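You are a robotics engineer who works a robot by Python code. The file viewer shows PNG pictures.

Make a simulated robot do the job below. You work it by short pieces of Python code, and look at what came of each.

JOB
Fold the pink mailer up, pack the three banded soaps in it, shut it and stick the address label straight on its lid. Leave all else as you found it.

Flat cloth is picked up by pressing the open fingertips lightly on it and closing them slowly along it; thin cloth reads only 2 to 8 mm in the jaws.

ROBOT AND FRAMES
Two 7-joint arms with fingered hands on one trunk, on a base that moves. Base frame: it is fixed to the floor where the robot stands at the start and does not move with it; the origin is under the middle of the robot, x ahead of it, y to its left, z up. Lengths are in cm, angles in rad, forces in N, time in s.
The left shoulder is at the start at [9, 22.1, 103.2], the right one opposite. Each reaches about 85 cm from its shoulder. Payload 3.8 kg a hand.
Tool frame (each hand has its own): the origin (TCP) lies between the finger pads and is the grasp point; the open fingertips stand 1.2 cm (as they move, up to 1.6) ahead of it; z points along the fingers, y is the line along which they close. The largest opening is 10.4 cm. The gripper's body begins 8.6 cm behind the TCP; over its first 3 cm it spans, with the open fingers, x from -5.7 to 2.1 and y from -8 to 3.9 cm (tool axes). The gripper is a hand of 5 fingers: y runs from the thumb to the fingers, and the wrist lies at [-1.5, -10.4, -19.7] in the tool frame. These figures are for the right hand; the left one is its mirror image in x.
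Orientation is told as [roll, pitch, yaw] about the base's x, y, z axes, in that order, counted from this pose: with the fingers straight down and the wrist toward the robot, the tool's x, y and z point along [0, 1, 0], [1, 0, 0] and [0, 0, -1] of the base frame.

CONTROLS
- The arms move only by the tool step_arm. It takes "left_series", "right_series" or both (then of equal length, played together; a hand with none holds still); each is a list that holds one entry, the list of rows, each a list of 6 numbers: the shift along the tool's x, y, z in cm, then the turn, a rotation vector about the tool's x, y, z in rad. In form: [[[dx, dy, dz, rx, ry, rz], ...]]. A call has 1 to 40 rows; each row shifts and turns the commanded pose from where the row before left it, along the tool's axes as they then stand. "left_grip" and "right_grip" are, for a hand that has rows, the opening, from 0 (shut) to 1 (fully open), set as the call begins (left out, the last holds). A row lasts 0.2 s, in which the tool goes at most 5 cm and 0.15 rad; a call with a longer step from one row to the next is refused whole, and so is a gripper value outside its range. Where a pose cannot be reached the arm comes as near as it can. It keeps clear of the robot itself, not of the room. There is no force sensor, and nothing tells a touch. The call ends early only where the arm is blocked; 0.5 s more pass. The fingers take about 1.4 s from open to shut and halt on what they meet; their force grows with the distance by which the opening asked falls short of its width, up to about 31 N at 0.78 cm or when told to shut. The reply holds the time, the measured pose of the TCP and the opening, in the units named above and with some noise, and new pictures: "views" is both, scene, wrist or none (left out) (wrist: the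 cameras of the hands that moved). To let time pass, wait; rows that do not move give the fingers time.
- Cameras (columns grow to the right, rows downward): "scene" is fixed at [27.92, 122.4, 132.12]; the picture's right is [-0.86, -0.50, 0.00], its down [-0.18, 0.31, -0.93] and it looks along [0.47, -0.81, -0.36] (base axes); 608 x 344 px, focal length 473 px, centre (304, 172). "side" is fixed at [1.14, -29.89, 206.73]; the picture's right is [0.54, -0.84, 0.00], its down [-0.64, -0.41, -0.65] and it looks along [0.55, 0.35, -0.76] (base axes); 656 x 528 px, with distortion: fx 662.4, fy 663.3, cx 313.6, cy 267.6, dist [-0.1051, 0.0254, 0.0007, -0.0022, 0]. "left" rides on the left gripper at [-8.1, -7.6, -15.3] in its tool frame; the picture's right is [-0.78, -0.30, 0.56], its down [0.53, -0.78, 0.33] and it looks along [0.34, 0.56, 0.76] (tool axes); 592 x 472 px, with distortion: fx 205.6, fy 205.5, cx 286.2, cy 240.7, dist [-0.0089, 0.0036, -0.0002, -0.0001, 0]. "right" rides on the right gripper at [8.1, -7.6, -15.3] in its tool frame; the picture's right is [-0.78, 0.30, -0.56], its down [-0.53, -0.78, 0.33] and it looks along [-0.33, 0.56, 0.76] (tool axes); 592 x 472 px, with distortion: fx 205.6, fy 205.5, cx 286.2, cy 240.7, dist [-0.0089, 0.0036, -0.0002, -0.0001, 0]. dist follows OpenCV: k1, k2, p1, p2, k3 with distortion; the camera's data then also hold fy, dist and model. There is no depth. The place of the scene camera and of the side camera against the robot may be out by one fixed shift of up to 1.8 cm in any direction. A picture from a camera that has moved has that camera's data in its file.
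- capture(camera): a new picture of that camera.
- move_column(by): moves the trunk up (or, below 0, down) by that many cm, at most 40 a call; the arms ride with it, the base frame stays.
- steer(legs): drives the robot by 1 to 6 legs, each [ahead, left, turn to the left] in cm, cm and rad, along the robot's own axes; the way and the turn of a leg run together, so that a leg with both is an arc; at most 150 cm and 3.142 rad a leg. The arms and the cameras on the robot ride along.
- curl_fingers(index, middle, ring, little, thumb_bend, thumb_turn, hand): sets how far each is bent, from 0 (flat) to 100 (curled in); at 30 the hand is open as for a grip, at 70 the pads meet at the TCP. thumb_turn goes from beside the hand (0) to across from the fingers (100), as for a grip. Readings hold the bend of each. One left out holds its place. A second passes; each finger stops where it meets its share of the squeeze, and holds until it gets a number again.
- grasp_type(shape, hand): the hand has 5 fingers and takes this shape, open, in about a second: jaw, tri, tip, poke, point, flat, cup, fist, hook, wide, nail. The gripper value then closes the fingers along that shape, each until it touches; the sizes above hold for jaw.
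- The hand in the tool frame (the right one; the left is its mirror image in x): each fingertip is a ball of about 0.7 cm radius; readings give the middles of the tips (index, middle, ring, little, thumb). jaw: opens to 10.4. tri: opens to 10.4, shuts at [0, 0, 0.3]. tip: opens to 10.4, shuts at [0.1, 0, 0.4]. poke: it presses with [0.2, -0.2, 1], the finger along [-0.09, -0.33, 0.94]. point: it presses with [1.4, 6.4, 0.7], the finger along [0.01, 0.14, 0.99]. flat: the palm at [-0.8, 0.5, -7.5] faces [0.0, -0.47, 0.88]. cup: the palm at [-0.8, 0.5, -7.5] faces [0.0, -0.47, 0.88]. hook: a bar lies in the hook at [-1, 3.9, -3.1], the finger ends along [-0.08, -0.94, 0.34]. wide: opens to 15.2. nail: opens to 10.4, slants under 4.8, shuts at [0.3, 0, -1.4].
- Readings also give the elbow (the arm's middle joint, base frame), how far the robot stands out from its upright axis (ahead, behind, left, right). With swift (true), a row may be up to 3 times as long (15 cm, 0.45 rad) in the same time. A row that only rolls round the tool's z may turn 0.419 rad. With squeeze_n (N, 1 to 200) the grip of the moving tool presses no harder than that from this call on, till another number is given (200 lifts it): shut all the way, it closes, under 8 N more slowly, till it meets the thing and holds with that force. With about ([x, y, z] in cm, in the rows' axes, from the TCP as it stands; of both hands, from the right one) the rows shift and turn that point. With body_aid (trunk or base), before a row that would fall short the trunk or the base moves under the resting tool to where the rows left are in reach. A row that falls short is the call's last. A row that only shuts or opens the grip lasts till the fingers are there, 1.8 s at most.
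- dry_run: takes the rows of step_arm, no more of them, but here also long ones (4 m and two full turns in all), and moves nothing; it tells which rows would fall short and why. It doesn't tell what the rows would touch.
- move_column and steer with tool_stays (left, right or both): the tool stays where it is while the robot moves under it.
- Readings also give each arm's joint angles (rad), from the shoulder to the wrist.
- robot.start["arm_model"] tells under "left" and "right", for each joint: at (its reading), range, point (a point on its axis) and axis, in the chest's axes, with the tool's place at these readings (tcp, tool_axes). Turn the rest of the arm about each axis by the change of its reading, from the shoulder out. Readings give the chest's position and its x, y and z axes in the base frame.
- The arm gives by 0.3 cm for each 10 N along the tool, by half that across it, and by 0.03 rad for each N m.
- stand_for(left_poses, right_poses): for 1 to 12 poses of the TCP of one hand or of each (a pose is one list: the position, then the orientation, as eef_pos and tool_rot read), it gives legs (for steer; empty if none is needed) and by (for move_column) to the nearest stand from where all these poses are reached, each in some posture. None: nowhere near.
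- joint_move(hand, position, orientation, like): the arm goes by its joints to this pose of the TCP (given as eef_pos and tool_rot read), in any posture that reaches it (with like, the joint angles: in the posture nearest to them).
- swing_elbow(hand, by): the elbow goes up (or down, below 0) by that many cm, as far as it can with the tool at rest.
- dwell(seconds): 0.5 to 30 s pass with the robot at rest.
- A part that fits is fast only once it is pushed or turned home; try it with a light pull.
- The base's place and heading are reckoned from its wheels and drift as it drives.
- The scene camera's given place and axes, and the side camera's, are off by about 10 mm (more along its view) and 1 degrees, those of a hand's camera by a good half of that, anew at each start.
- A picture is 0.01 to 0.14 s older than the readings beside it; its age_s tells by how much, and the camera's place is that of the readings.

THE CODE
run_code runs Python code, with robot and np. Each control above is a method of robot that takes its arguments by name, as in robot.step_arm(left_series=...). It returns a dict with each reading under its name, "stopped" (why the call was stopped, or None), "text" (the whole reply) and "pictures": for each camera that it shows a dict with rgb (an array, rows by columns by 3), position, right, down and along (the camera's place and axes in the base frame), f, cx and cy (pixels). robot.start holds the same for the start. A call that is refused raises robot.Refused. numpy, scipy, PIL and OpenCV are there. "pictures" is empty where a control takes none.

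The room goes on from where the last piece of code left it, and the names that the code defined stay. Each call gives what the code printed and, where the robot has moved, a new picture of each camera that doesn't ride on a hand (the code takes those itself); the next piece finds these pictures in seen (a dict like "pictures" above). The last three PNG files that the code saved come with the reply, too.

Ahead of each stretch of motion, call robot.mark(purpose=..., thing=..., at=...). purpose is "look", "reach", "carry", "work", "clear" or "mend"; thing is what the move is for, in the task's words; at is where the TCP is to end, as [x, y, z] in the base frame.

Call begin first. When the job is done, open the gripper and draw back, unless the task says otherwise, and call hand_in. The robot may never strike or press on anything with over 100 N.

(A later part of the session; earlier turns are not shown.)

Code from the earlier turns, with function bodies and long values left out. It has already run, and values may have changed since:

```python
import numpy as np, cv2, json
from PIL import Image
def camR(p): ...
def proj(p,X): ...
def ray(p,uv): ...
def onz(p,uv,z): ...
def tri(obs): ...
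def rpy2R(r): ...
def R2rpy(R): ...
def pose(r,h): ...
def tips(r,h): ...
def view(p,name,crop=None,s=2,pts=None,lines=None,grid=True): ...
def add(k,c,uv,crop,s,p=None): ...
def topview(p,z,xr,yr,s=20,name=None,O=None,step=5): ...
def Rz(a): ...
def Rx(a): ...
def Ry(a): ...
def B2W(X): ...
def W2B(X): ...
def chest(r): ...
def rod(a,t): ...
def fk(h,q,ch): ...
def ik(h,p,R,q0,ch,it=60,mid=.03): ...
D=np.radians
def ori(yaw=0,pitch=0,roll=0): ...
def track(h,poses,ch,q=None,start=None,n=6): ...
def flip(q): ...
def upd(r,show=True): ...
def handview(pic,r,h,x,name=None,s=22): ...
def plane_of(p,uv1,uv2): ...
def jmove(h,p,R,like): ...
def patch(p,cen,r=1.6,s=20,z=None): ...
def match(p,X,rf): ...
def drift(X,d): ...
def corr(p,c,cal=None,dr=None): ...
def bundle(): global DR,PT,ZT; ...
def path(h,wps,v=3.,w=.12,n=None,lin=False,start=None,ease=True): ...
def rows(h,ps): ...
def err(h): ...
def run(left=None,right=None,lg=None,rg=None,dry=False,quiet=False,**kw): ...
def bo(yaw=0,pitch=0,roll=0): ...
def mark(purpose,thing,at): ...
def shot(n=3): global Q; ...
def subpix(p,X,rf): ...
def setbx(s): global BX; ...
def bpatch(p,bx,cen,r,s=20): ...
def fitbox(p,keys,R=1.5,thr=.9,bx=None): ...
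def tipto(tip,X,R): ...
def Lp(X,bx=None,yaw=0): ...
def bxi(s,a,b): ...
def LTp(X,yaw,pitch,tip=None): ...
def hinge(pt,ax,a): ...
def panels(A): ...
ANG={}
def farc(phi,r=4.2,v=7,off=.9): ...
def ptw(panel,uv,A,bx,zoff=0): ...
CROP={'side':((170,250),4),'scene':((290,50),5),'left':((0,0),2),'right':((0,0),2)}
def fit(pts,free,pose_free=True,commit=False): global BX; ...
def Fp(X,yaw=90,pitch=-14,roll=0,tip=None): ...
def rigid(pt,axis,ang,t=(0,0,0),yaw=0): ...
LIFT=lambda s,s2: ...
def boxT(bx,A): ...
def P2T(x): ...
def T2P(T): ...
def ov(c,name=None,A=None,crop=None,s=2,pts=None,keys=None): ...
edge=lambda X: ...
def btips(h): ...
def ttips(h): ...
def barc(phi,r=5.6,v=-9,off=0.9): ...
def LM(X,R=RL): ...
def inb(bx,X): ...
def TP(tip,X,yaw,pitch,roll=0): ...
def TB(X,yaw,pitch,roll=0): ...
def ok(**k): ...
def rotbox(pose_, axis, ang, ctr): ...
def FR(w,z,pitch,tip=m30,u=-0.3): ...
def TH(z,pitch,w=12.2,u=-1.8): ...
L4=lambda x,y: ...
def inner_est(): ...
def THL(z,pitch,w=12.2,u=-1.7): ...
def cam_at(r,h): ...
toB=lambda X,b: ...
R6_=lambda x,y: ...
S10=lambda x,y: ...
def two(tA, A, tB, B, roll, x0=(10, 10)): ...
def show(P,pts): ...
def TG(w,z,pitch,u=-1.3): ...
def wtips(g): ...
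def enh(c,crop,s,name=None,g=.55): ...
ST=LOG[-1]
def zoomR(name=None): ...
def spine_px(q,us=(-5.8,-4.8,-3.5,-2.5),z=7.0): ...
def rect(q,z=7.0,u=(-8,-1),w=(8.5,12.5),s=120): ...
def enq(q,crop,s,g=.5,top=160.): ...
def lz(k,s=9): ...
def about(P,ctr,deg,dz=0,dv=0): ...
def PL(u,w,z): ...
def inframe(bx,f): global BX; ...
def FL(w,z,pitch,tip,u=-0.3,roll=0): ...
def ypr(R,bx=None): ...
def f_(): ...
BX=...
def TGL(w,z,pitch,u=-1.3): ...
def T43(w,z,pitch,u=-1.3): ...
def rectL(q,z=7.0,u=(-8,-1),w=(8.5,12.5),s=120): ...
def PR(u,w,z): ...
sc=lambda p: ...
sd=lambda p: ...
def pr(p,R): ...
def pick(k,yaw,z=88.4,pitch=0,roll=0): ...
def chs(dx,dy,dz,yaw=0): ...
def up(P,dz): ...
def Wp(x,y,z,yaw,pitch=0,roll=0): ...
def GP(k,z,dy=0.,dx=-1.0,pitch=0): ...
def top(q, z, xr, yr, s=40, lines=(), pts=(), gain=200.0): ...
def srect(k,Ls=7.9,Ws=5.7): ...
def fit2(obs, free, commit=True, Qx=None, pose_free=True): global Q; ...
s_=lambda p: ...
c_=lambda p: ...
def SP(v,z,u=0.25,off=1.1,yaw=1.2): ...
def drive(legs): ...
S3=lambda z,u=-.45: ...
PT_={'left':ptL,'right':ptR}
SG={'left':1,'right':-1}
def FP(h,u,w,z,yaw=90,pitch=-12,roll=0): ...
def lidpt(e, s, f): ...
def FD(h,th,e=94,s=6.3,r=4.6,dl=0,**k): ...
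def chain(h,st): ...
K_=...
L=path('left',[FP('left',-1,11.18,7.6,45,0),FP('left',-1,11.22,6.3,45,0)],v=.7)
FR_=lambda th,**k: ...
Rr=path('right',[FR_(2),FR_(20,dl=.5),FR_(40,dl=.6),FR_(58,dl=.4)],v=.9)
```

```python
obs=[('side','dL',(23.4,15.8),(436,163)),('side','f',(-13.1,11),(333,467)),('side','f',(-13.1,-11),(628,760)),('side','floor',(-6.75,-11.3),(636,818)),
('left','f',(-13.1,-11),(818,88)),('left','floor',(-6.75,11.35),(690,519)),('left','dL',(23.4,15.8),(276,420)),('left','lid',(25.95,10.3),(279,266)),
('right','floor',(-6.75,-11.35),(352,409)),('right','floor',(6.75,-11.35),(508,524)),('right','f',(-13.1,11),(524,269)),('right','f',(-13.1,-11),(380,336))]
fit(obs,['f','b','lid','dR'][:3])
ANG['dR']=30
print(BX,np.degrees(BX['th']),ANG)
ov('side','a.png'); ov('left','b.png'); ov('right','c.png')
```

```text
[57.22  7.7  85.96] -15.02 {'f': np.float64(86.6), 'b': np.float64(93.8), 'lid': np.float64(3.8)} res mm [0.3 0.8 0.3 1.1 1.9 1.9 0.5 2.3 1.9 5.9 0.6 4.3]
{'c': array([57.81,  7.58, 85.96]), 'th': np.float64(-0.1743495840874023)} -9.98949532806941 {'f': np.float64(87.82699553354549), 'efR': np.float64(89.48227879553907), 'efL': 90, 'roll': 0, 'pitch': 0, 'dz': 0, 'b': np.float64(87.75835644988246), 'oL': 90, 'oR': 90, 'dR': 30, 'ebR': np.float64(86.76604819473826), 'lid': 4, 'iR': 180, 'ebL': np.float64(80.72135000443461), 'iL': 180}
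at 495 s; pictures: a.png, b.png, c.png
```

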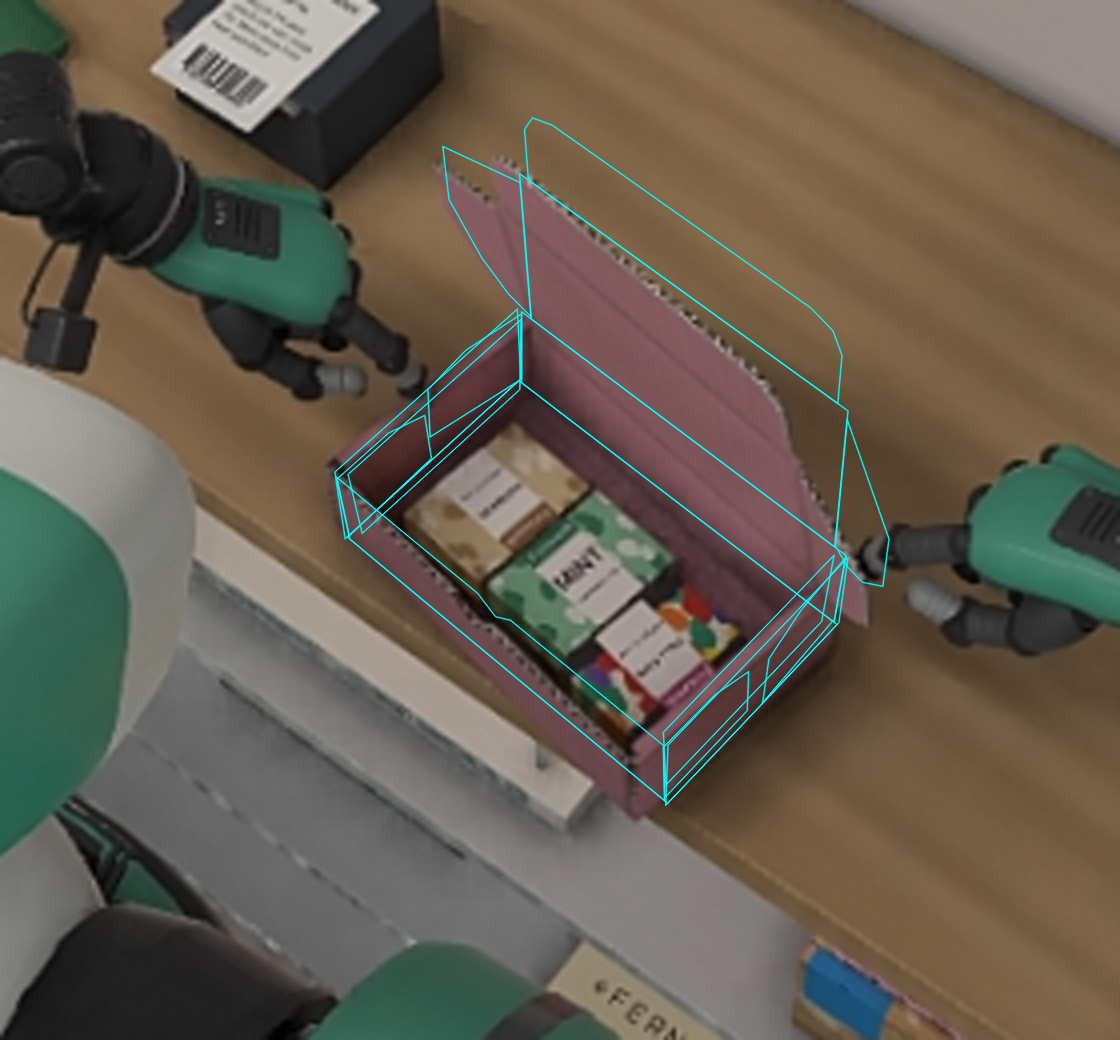

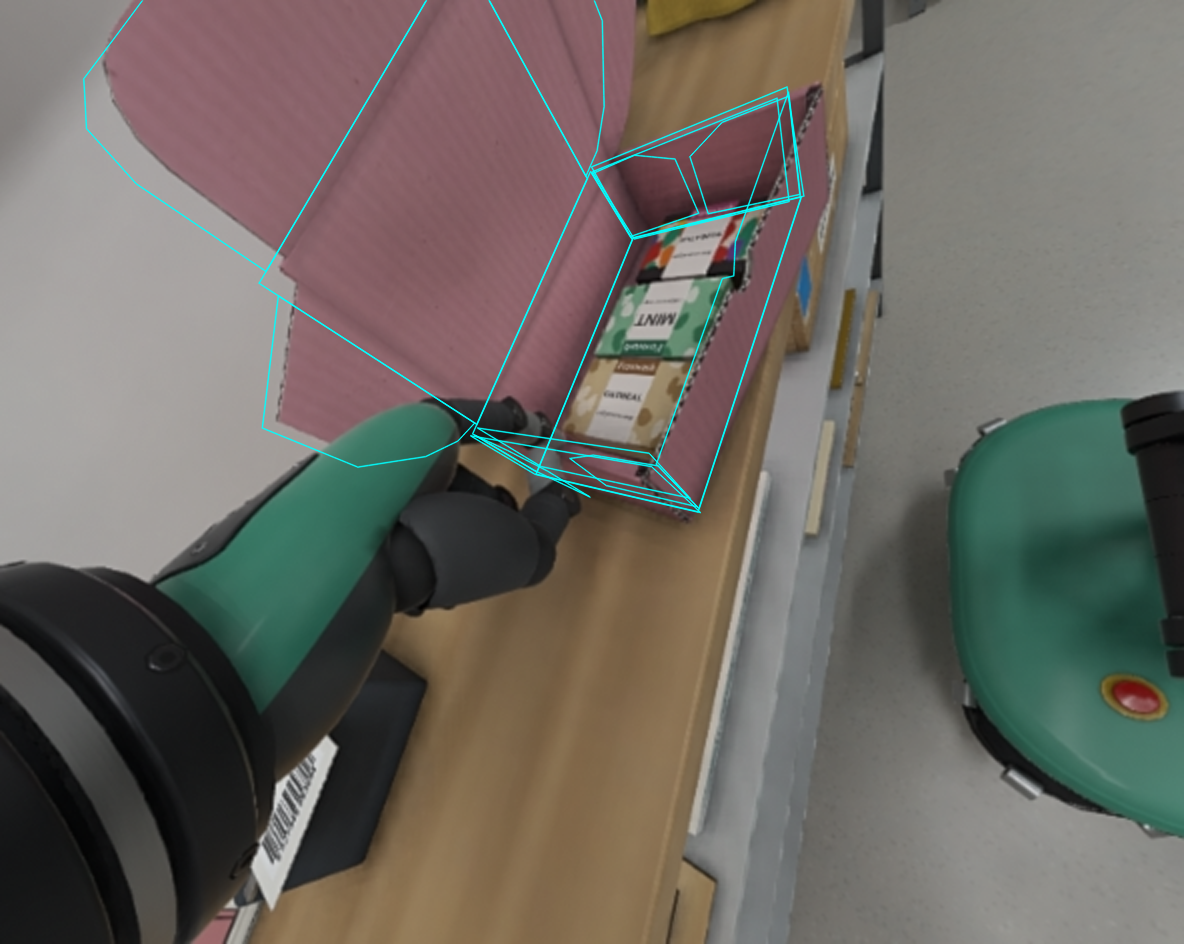

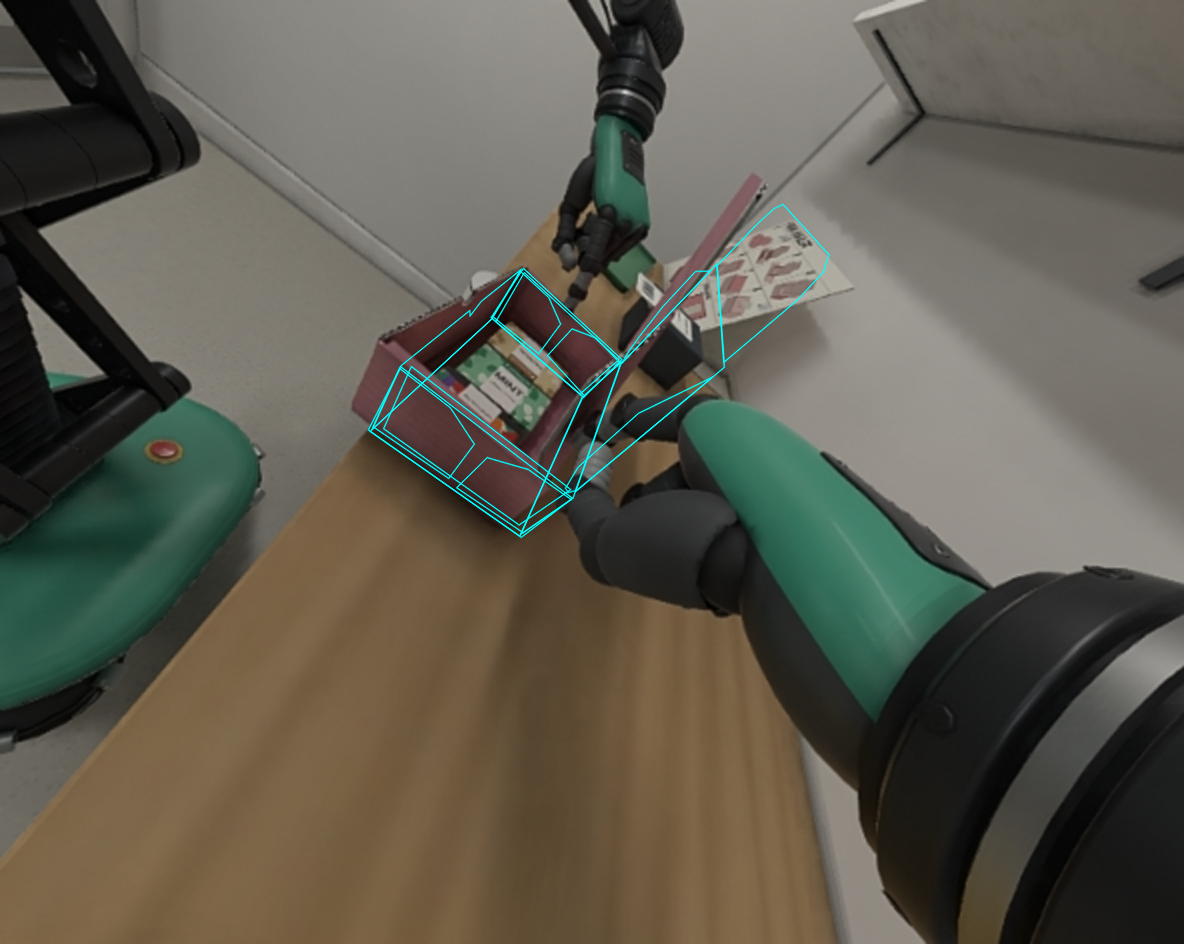

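```python
fit(obs,['f','b','lid'],commit=True)
ANG['dR']=30
ov('side','a.png'); ov('right','b.png'); ov('scene','c.png')
for h in ('left','right'): print(h,btips(h), ypr(pose(ST,h)[1],BX))
for u,v in ((-6.75,-11.35),(-6.75,11.35),(6.75,-11.35),(6.75,11.35)):
    X=B2W([u,v,0]); print(X, X[0]-(49.4+.083*X[1]))
```

```text
[57.22  7.7  85.96] -15.02 {'f': np.float64(86.6), 'b': np.float64(93.8), 'lid': np.float64(3.8)} res mm [0.3 0.8 0.3 1.1 1.9 1.9 0.5 2.3 1.9 5.9 0.6 4.3]
left [[-1.29 10.93  7.07]
 [-5.18 17.4  12.76]
 [-4.39 18.69 13.12]
 [-3.7  19.63 13.62]
 [-3.92 12.64  9.71]] [-40.1  -1.6   0.1]
right [[  5.14 -13.68  13.24]
 [  8.78 -20.96  17.28]
 [ 10.28 -21.03  17.71]
 [ 11.7  -20.92  18.25]
 [  5.47 -17.17  15.17]] [ 99.8 -12.4  -0. ]
[47.75 -1.51 85.96] -1.5209859561154886
[53.64 20.42 85.96] 2.5439511807579933
[60.79 -5.01 85.96] 11.807980301985232
[66.68 16.92 85.96] 15.872917438858714
at 495 s; pictures: a.png, b.png, c.png
```

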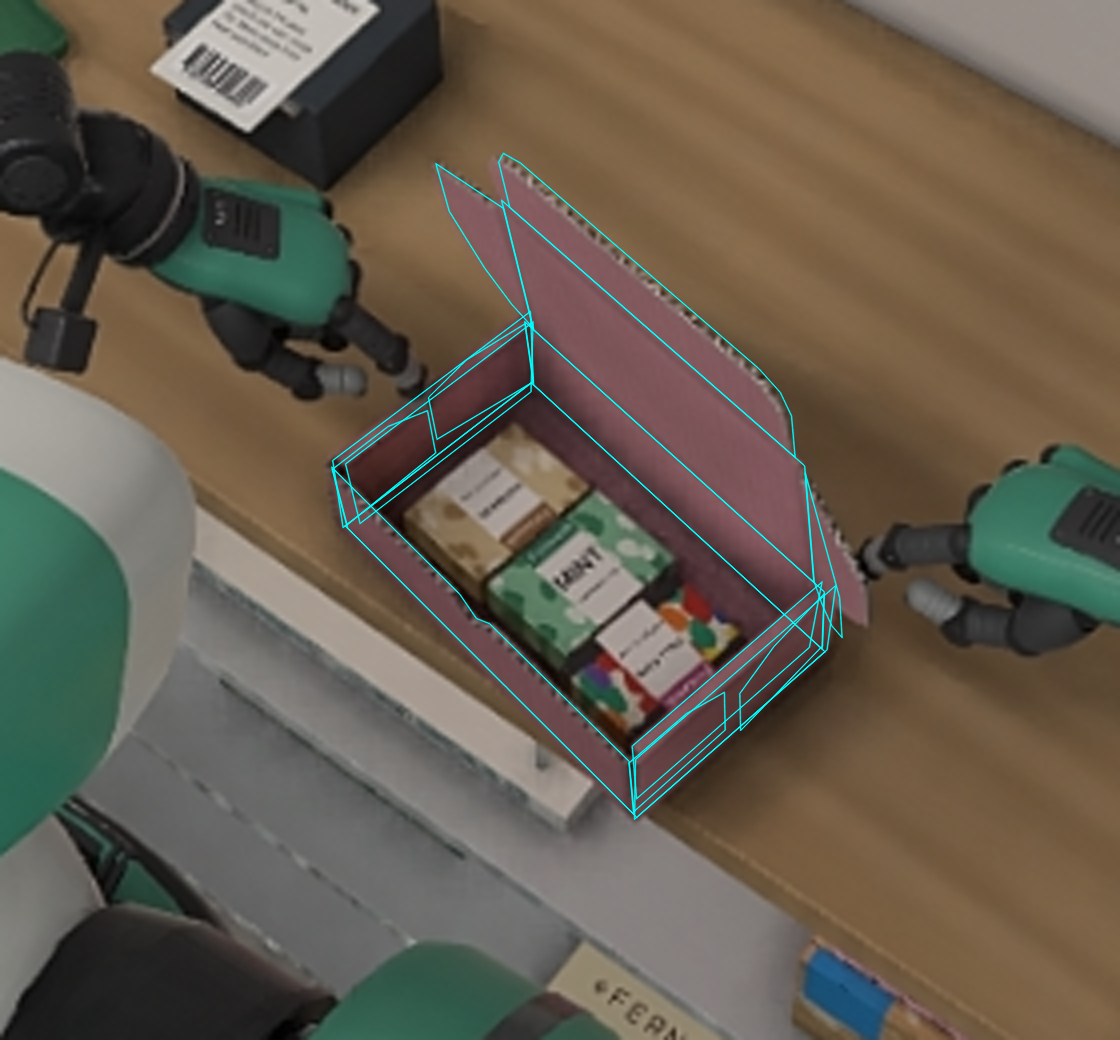

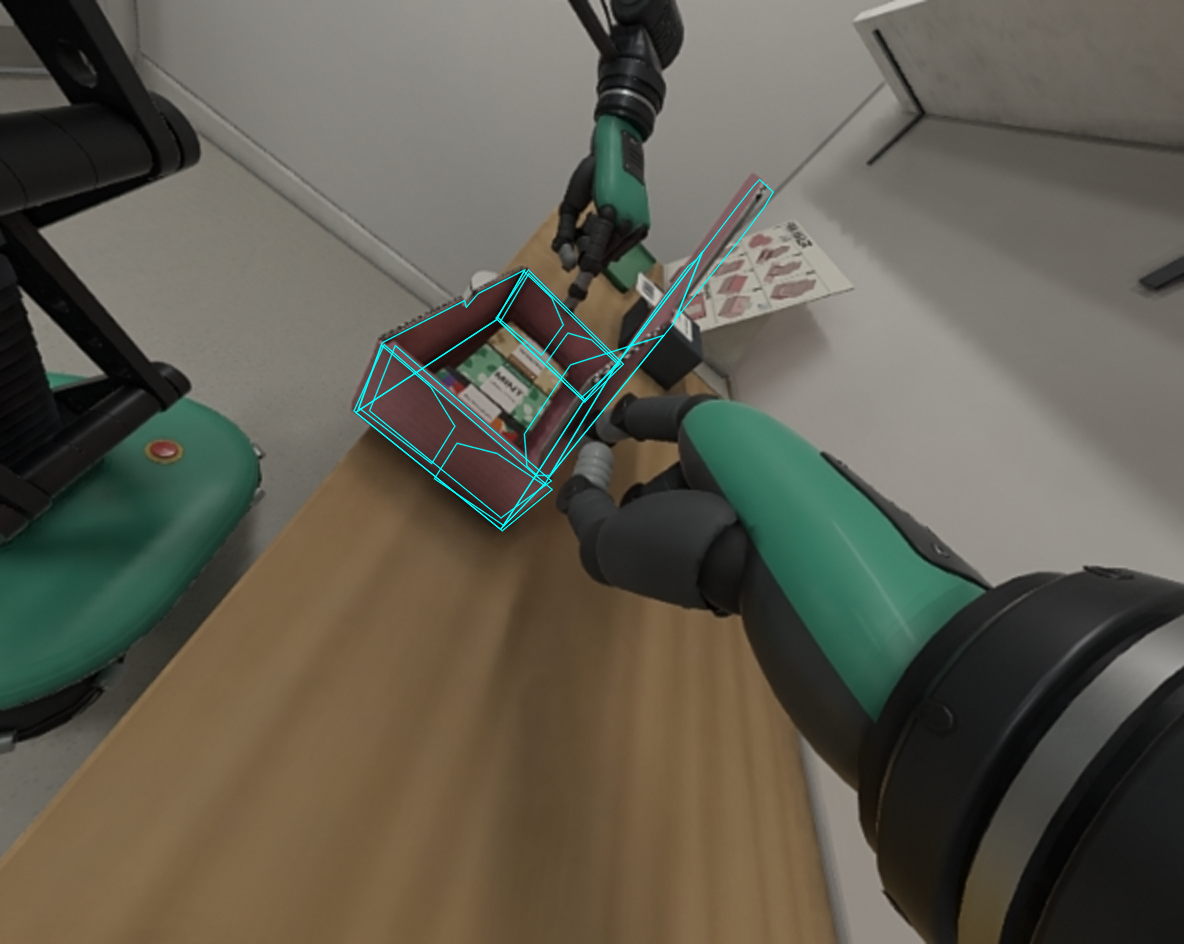

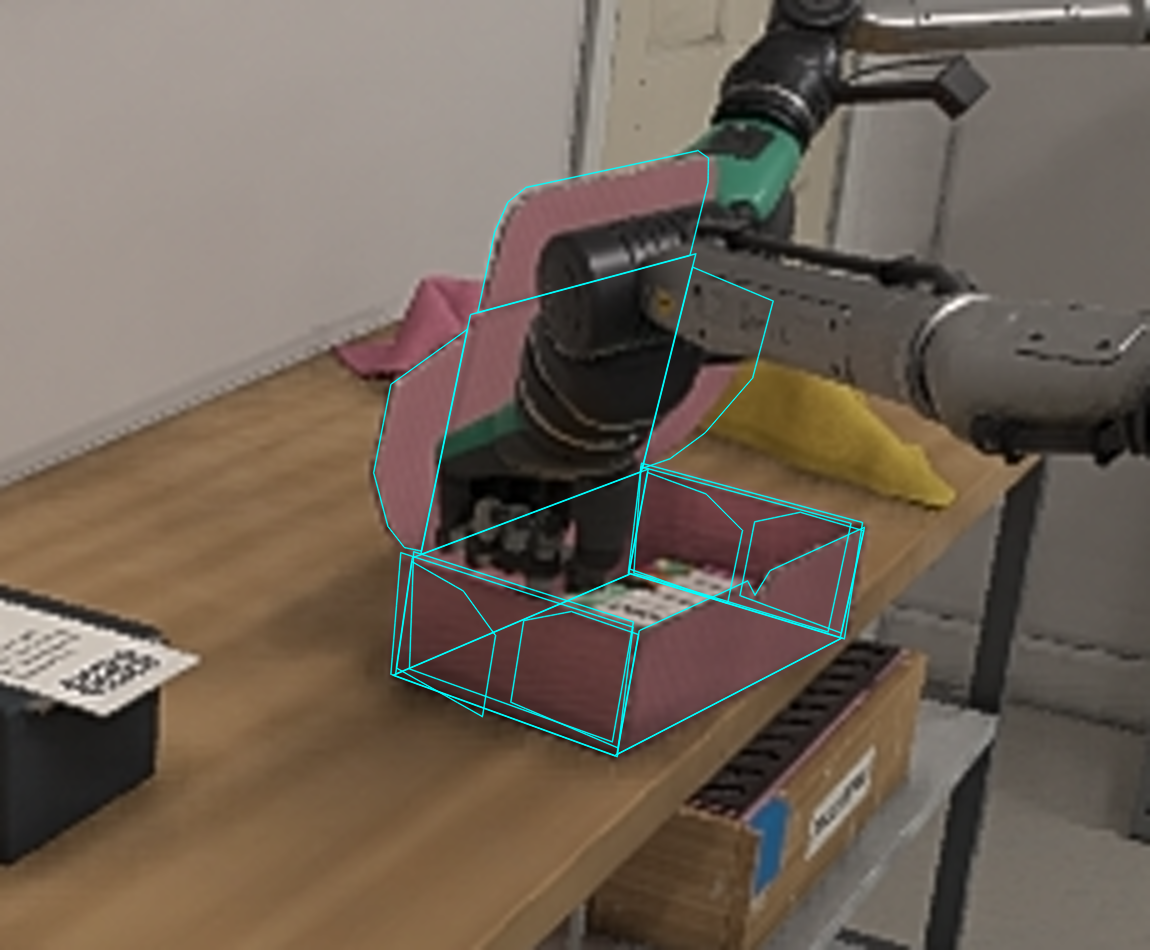

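```python
piv=B2W([-1.29,10.93,0])
W=[FP('right',6.4,18.0,13.3,95,-14),FP('right',-3,17.5,9.5,65,-25),FP('right',-9.3,13,6,45,-30),FP('right',-8.6,9.8,4.8,40,-30)]
pr=path('right',W,v=3.2,w=.13)
R=W[-1][1]; t0=B2W([-7.5,-9.8,4.8])
arc=[(piv+Rz(D(a))@(t0-piv)-R@PT_['right'],R) for a in np.linspace(0,13,8)]
pr+=arc+[arc[-1]]
print(len(pr),arc[-1][0])
if ok(right=pr):
    mark('mend','pink mailer: push it back from the bench edge',arc[-1][0])
    run(right=pr)
    BX0=dict(BX); BX={'c':piv+Rz(D(13))@(BX['c']-piv),'th':BX['th']+D(13)}
    ANG.update(b=88,lid=2,dR=6,f=88)
    shot(); ov('side','a.png'); ov('left','b.png'); ov('right','c.png')
    print(BX); print(btips('left')[0],btips('right')[0])
```

```text
21 [47.47 -5.49 87.58]
every row is in reach
right fingertips at the last pose, as now bent (base frame): [[51.6, -2.2, 90.6], [44.6, -7.9, 92.1], [44.9, -9.5, 92.4], [45.1, -10.8, 92.8], [47.9, -3.5, 91.4]]
right t 500.5 box [ -6.05 -15.43   1.58] err [-0.1  -0.14 -0.04] [ 0.2  -0.31  0.26] gap 9.6 bend [29.0, 100.0, 100.0, 100.0, 99.0, 87.0]
["right joints allow a turn about the tool's z of: [0.349, -5.061]"]
{'c': array([59.71,  7.63, 85.96]), 'th': np.float64(-0.03533693975236604)}
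[-1.19 10.74  7.26] [ -7.61 -10.05   4.82]
at 501 s; pictures: scene, side, a.png, b.png, c.png
```

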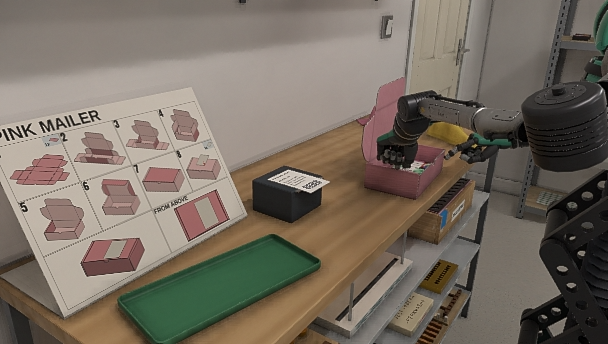

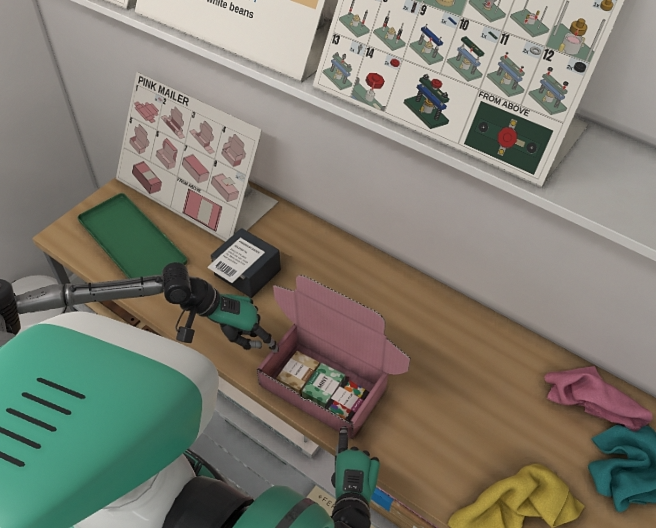

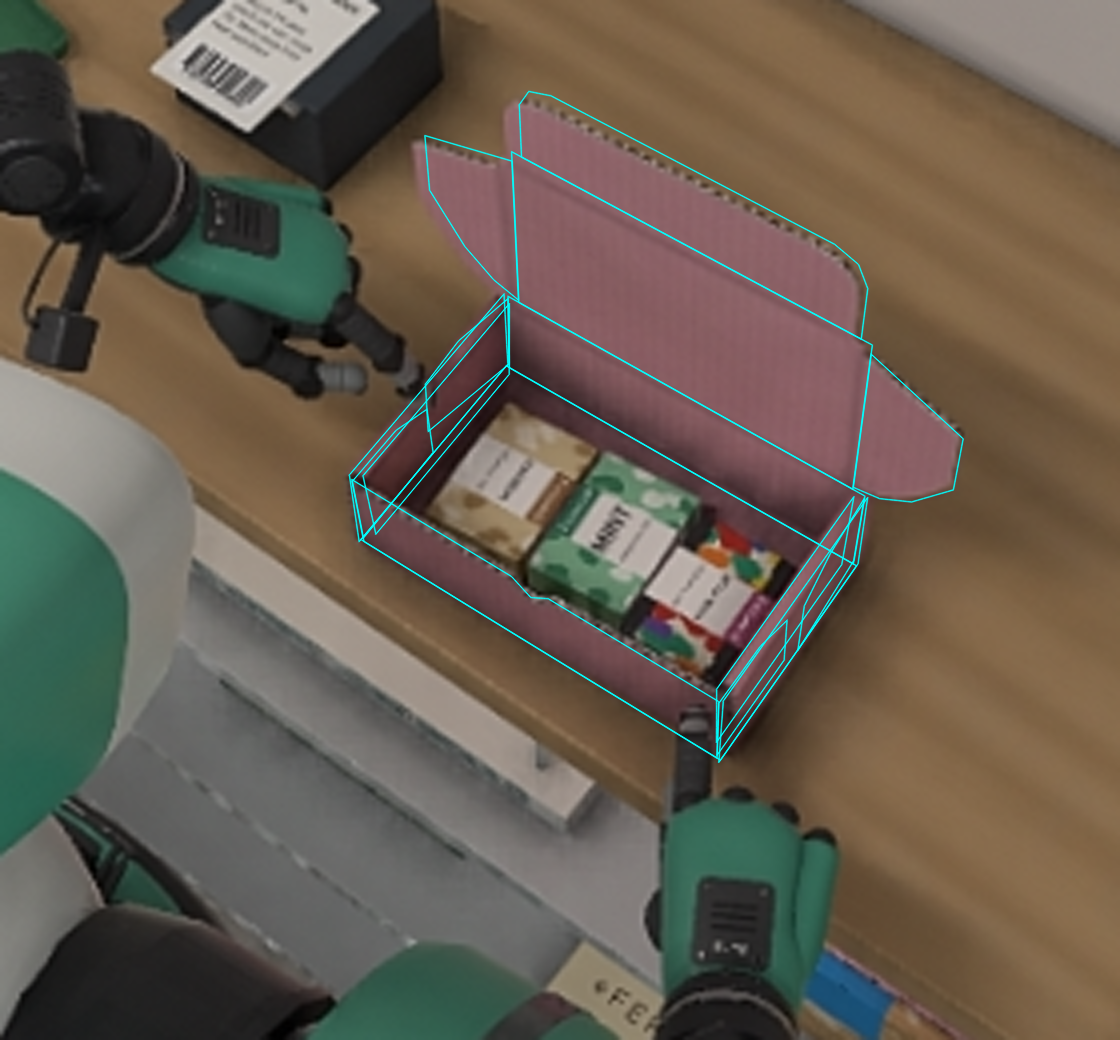

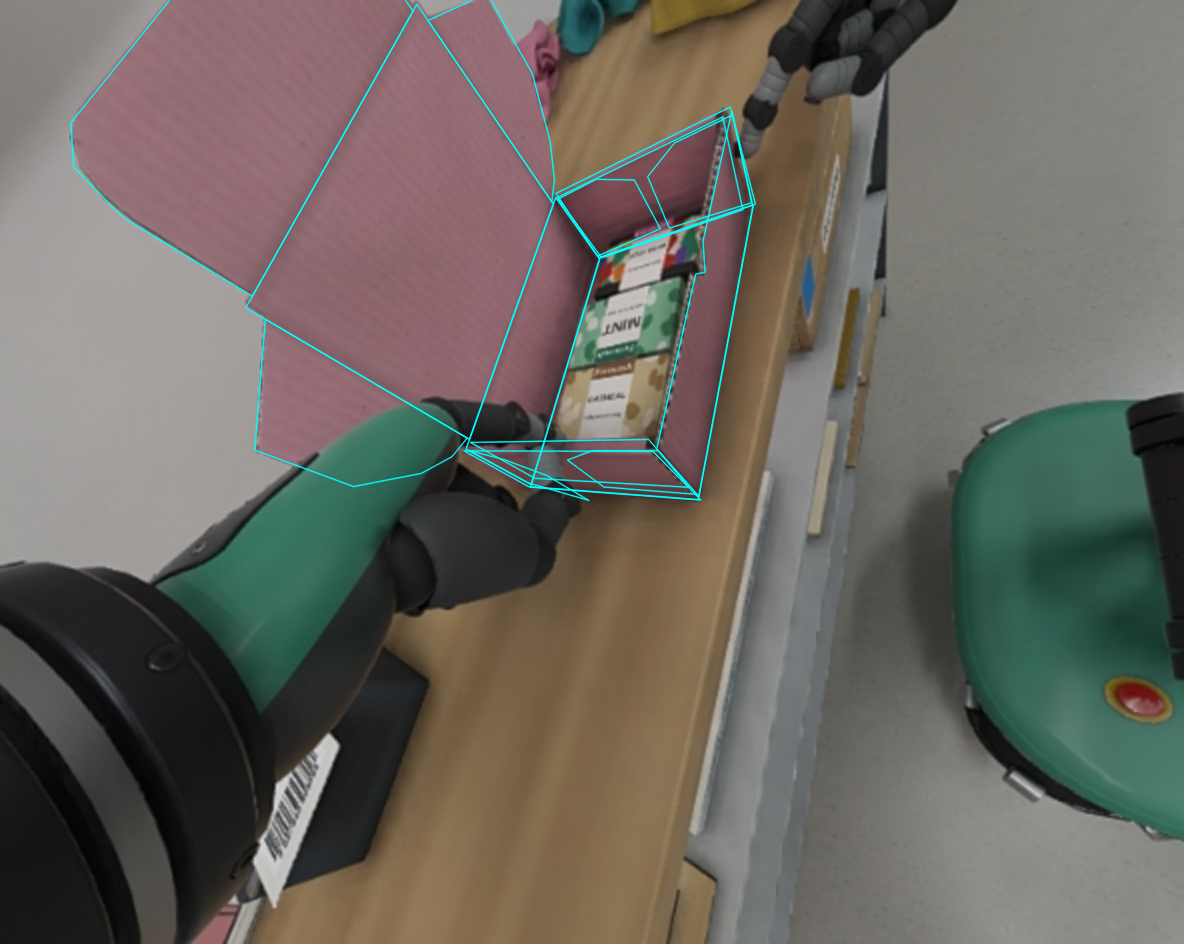

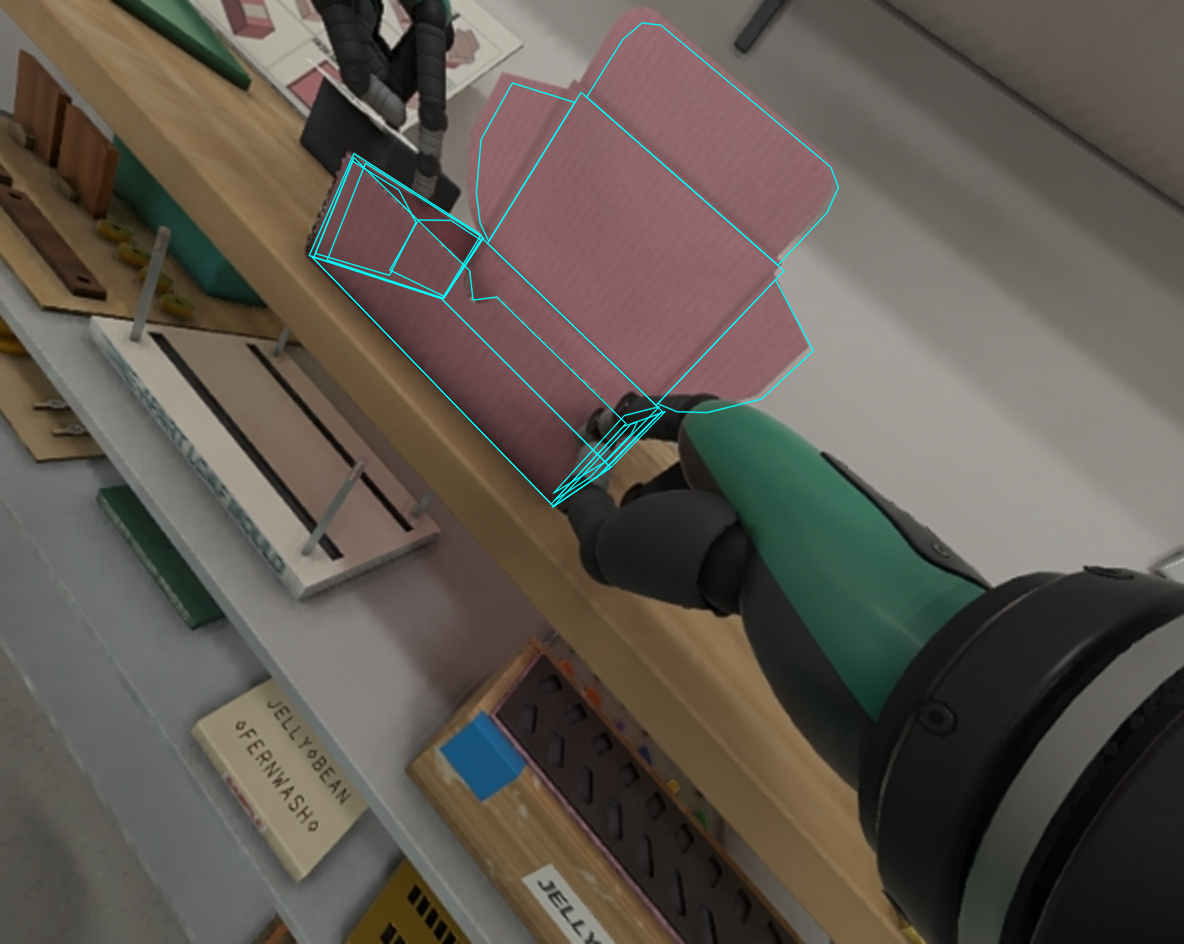

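```python
def rp(c,px): return (Q[c],np.array(px)/CROP[c][1]+CROP[c][0])
def tb(*o):
    X,res=tri([rp(c,px) for c,px in o]); print(W2B(X),np.round(res,2)); return W2B(X)
ims=[]
for c,pn,uv in (('side','dL',(23.4,15.8)),('left','dL',(23.4,15.8)),('right','dL',(23.4,15.8)),('scene','dL',(23.4,15.8)),('side','dR',(23.4,-15.8)),('left','dR',(23.4,-15.8)),('right','dR',(23.4,-15.8)),('scene','dR',(23.4,-15.8))):
    p=proj(Q[c],ptw(pn,uv,ANG,BX))[0]; x0,y0=int(p[0])-18,int(p[1])-18
    im=np.pad(Q[c]['rgb'],((40,40),(40,40),(0,0)))[y0+40:y0+76,x0+40:x0+76]
    im=cv2.resize(enh(im) if False else im,None,fx=8,fy=8,interpolation=cv2.INTER_CUBIC).copy()
    im=(np.clip(im/200.,0,1)**.8*255).astype(np.uint8)
    cv2.circle(im,tuple(np.round((p-[x0,y0])*8).astype(int)),3,(0,255,255),-1); ims.append(im); print(c,pn,x0,y0,p)
Image.fromarray(np.vstack([np.hstack(ims[:4]),np.hstack(ims[4:])])).save('a.png')
tb(('side',(413,143)),('left',(255,451)),('right',(503,73)))
tb(('side',(961,437)),('right',(808,347)))
ov('scene','b.png')
```

```text
side dL 258 265 [276.09 283.77]
left dL 109 206 [127.12 224.78]
right dL 237 23 [255.93  41.25]
scene dL 343 109 [361.16 127.01]
side dR 392 341 [410.67 359.58]
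left dR 225 -21 [243.17  -3.51]
right dR 388 157 [406.4  175.16]
scene dR 392 84 [410.22 102.84]
[ 6.   15.99 16.98] [0.09 0.12 0.18]
[  6.33 -15.51  16.88] [0.14 0.14]
at 501 s; pictures: a.png, b.png
```

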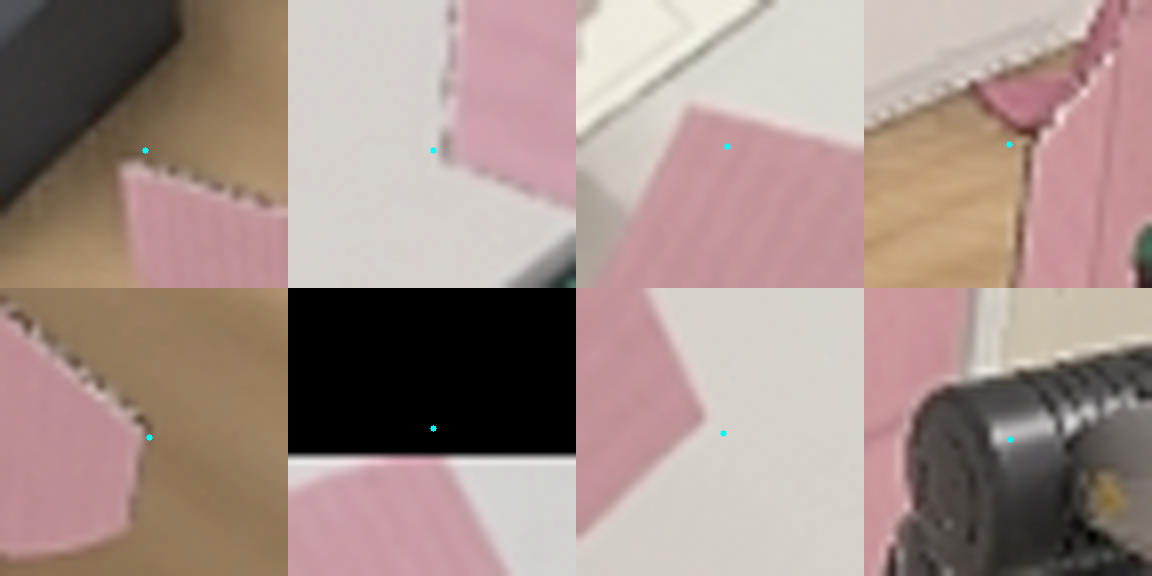

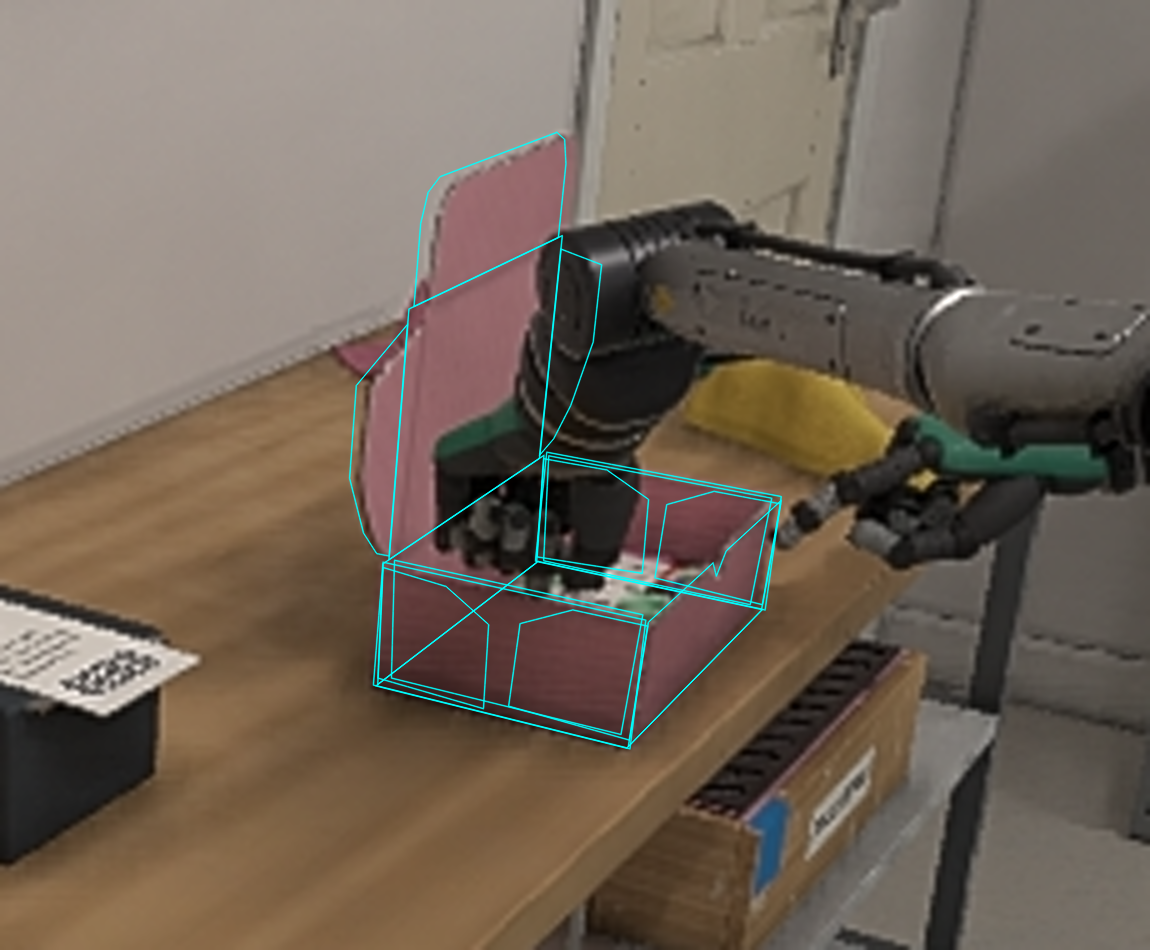

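```python
ANG.update(lid=4.5,dR=3,dL=0)
PSI=25; LH=1.5
def rodlf(th,psi=PSI,Lh=LH):
    a=D(th); p=D(psi)
    if th+psi<=90:
        E=5.5*np.array([np.cos(a),np.sin(a)]); return E+.95*np.array([np.cos(p),-np.sin(p)])+Lh*np.array([-np.sin(p),-np.cos(p)])
    b=.95-.1*min(1,(th+psi-90)/15); r=5.5-Lh
    return np.array([r*np.cos(a)+b*np.sin(a),r*np.sin(a)-b*np.cos(a)])
def RD(h,th,e=87.5,s=8.2,yaw=PSI,pitch=-45,dw=0,df=0,dv=0):
    l,f=rodlf(th); u,z=lidpt(e,s,f+df); return FP(h,u,10.3+l+dw+SG[h]*dv,z,yaw,pitch)
print(SG,[(t,rodlf(t)) for t in (0,15,30,45,65,80,100)])
pl=path('left',[FP('left',-1.2,11.6,8.6,38,-5),FP('left',2,16.5,12,32,-25),RD('left',0,dw=1.8,df=.4)],v=3,w=.12)
prr=path('right',[FP('right',-8.6,11.5,5.8,27,-31),FP('right',-6,16,10,26,-36),FP('right',1,17.8,13.3,25,-42),RD('right',0,dw=1.8,df=.4)],v=3.2,w=.12)
N=max(len(pl),len(prr))
pl=path('left',[FP('left',-1.2,11.6,8.6,38,-5),FP('left',2,16.5,12,32,-25),RD('left',0,dw=1.8,df=.4)],n=N)
fut={h:[RD(h,t) for t in range(0,66,8)]+[RD(h,t,yaw=25+(t-65)*.5) for t in (72,80,88,95,102)]+[RD(h,102,e=e,yaw=44+(87-e)*.15,pitch=-45+(87-e)*.25) for e in range(82,36,-6)] for h in ('left','right')}
print(N,len(fut['left']))
print(ok(left=pl+fut['left'],right=prr+fut['right']))
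```

```text
{'left': 1, 'right': -1} [(0, array([ 5.73, -1.76])), (15, array([ 5.54, -0.34])), (30, array([4.99, 0.99])), (45, array([4.12, 2.13])), (65, array([2.55, 3.22])), (80, array([1.53, 3.79])), (100, array([0.14, 4.09]))]
10 22
every row is in reach
left fingertips at the last pose, as now bent (base frame): [[57.8, 17.9, 94.6], [54.2, 26.6, 95.7], [55.1, 27.9, 95.9], [55.9, 28.8, 96.3], [54.9, 21.0, 95.2]]
right fingertips at the last pose, as now bent (base frame): [[57.0, -2.9, 94.7], [52.8, -11.1, 95.6], [53.7, -12.4, 95.9], [54.4, -13.5, 96.2], [54.0, -5.7, 95.2]]
True
at 501 s; pictures: scene, side
```

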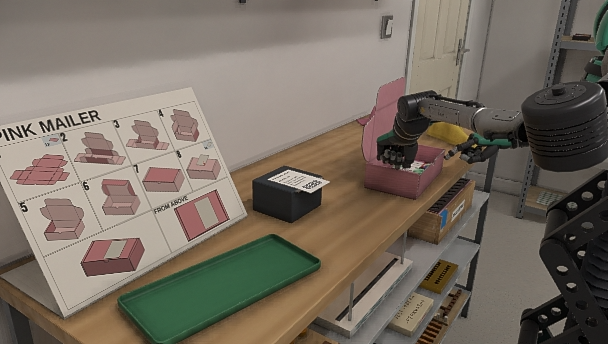

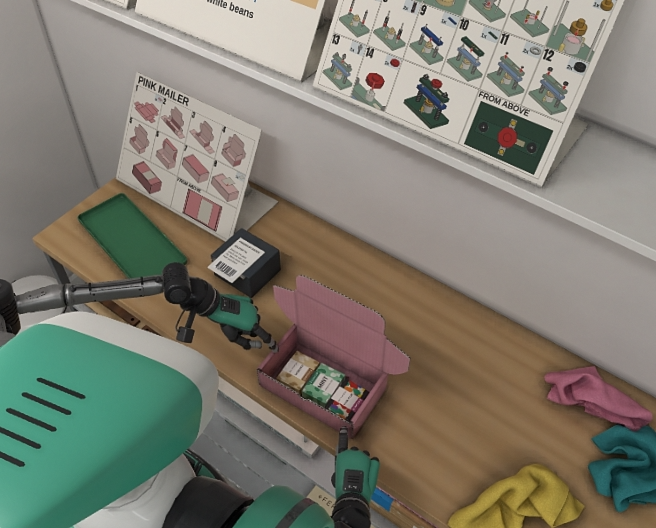

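```python
mark('reach','dust flaps of the pink mailer',prr[-1][0])
run(left=pl,right=prr)
shot(); ov('side','a.png'); ov('left','b.png',pts=ttips('left')[:1] if False else None); ov('right','c.png')
print(btips('left')[0],btips('right')[0])
```

```text
left t 503.6 box [ 4.1  20.91 10.5 ] err [-0.13 -0.09  0.16] [0.03 0.14 0.11] gap 0.01 bend [29.0, 100.0, 100.0, 100.0, 98.0, 87.0]
right t 503.6 box [  4.04 -21.13  10.3 ] err [-0.19 -0.13 -0.11] [ 0.12  0.14 -0.18] gap 9.6 bend [29.0, 100.0, 100.0, 100.0, 99.0, 87.0]
["left joints allow a turn about the tool's z of: [4.538, -1.222]", "right joints allow a turn about the tool's z of: [0.524, 0.0]"]
[ 7.5  17.86 14.87] [  7.53 -18.05  14.84]
at 504 s; pictures: scene, side, a.png, b.png, c.png
```

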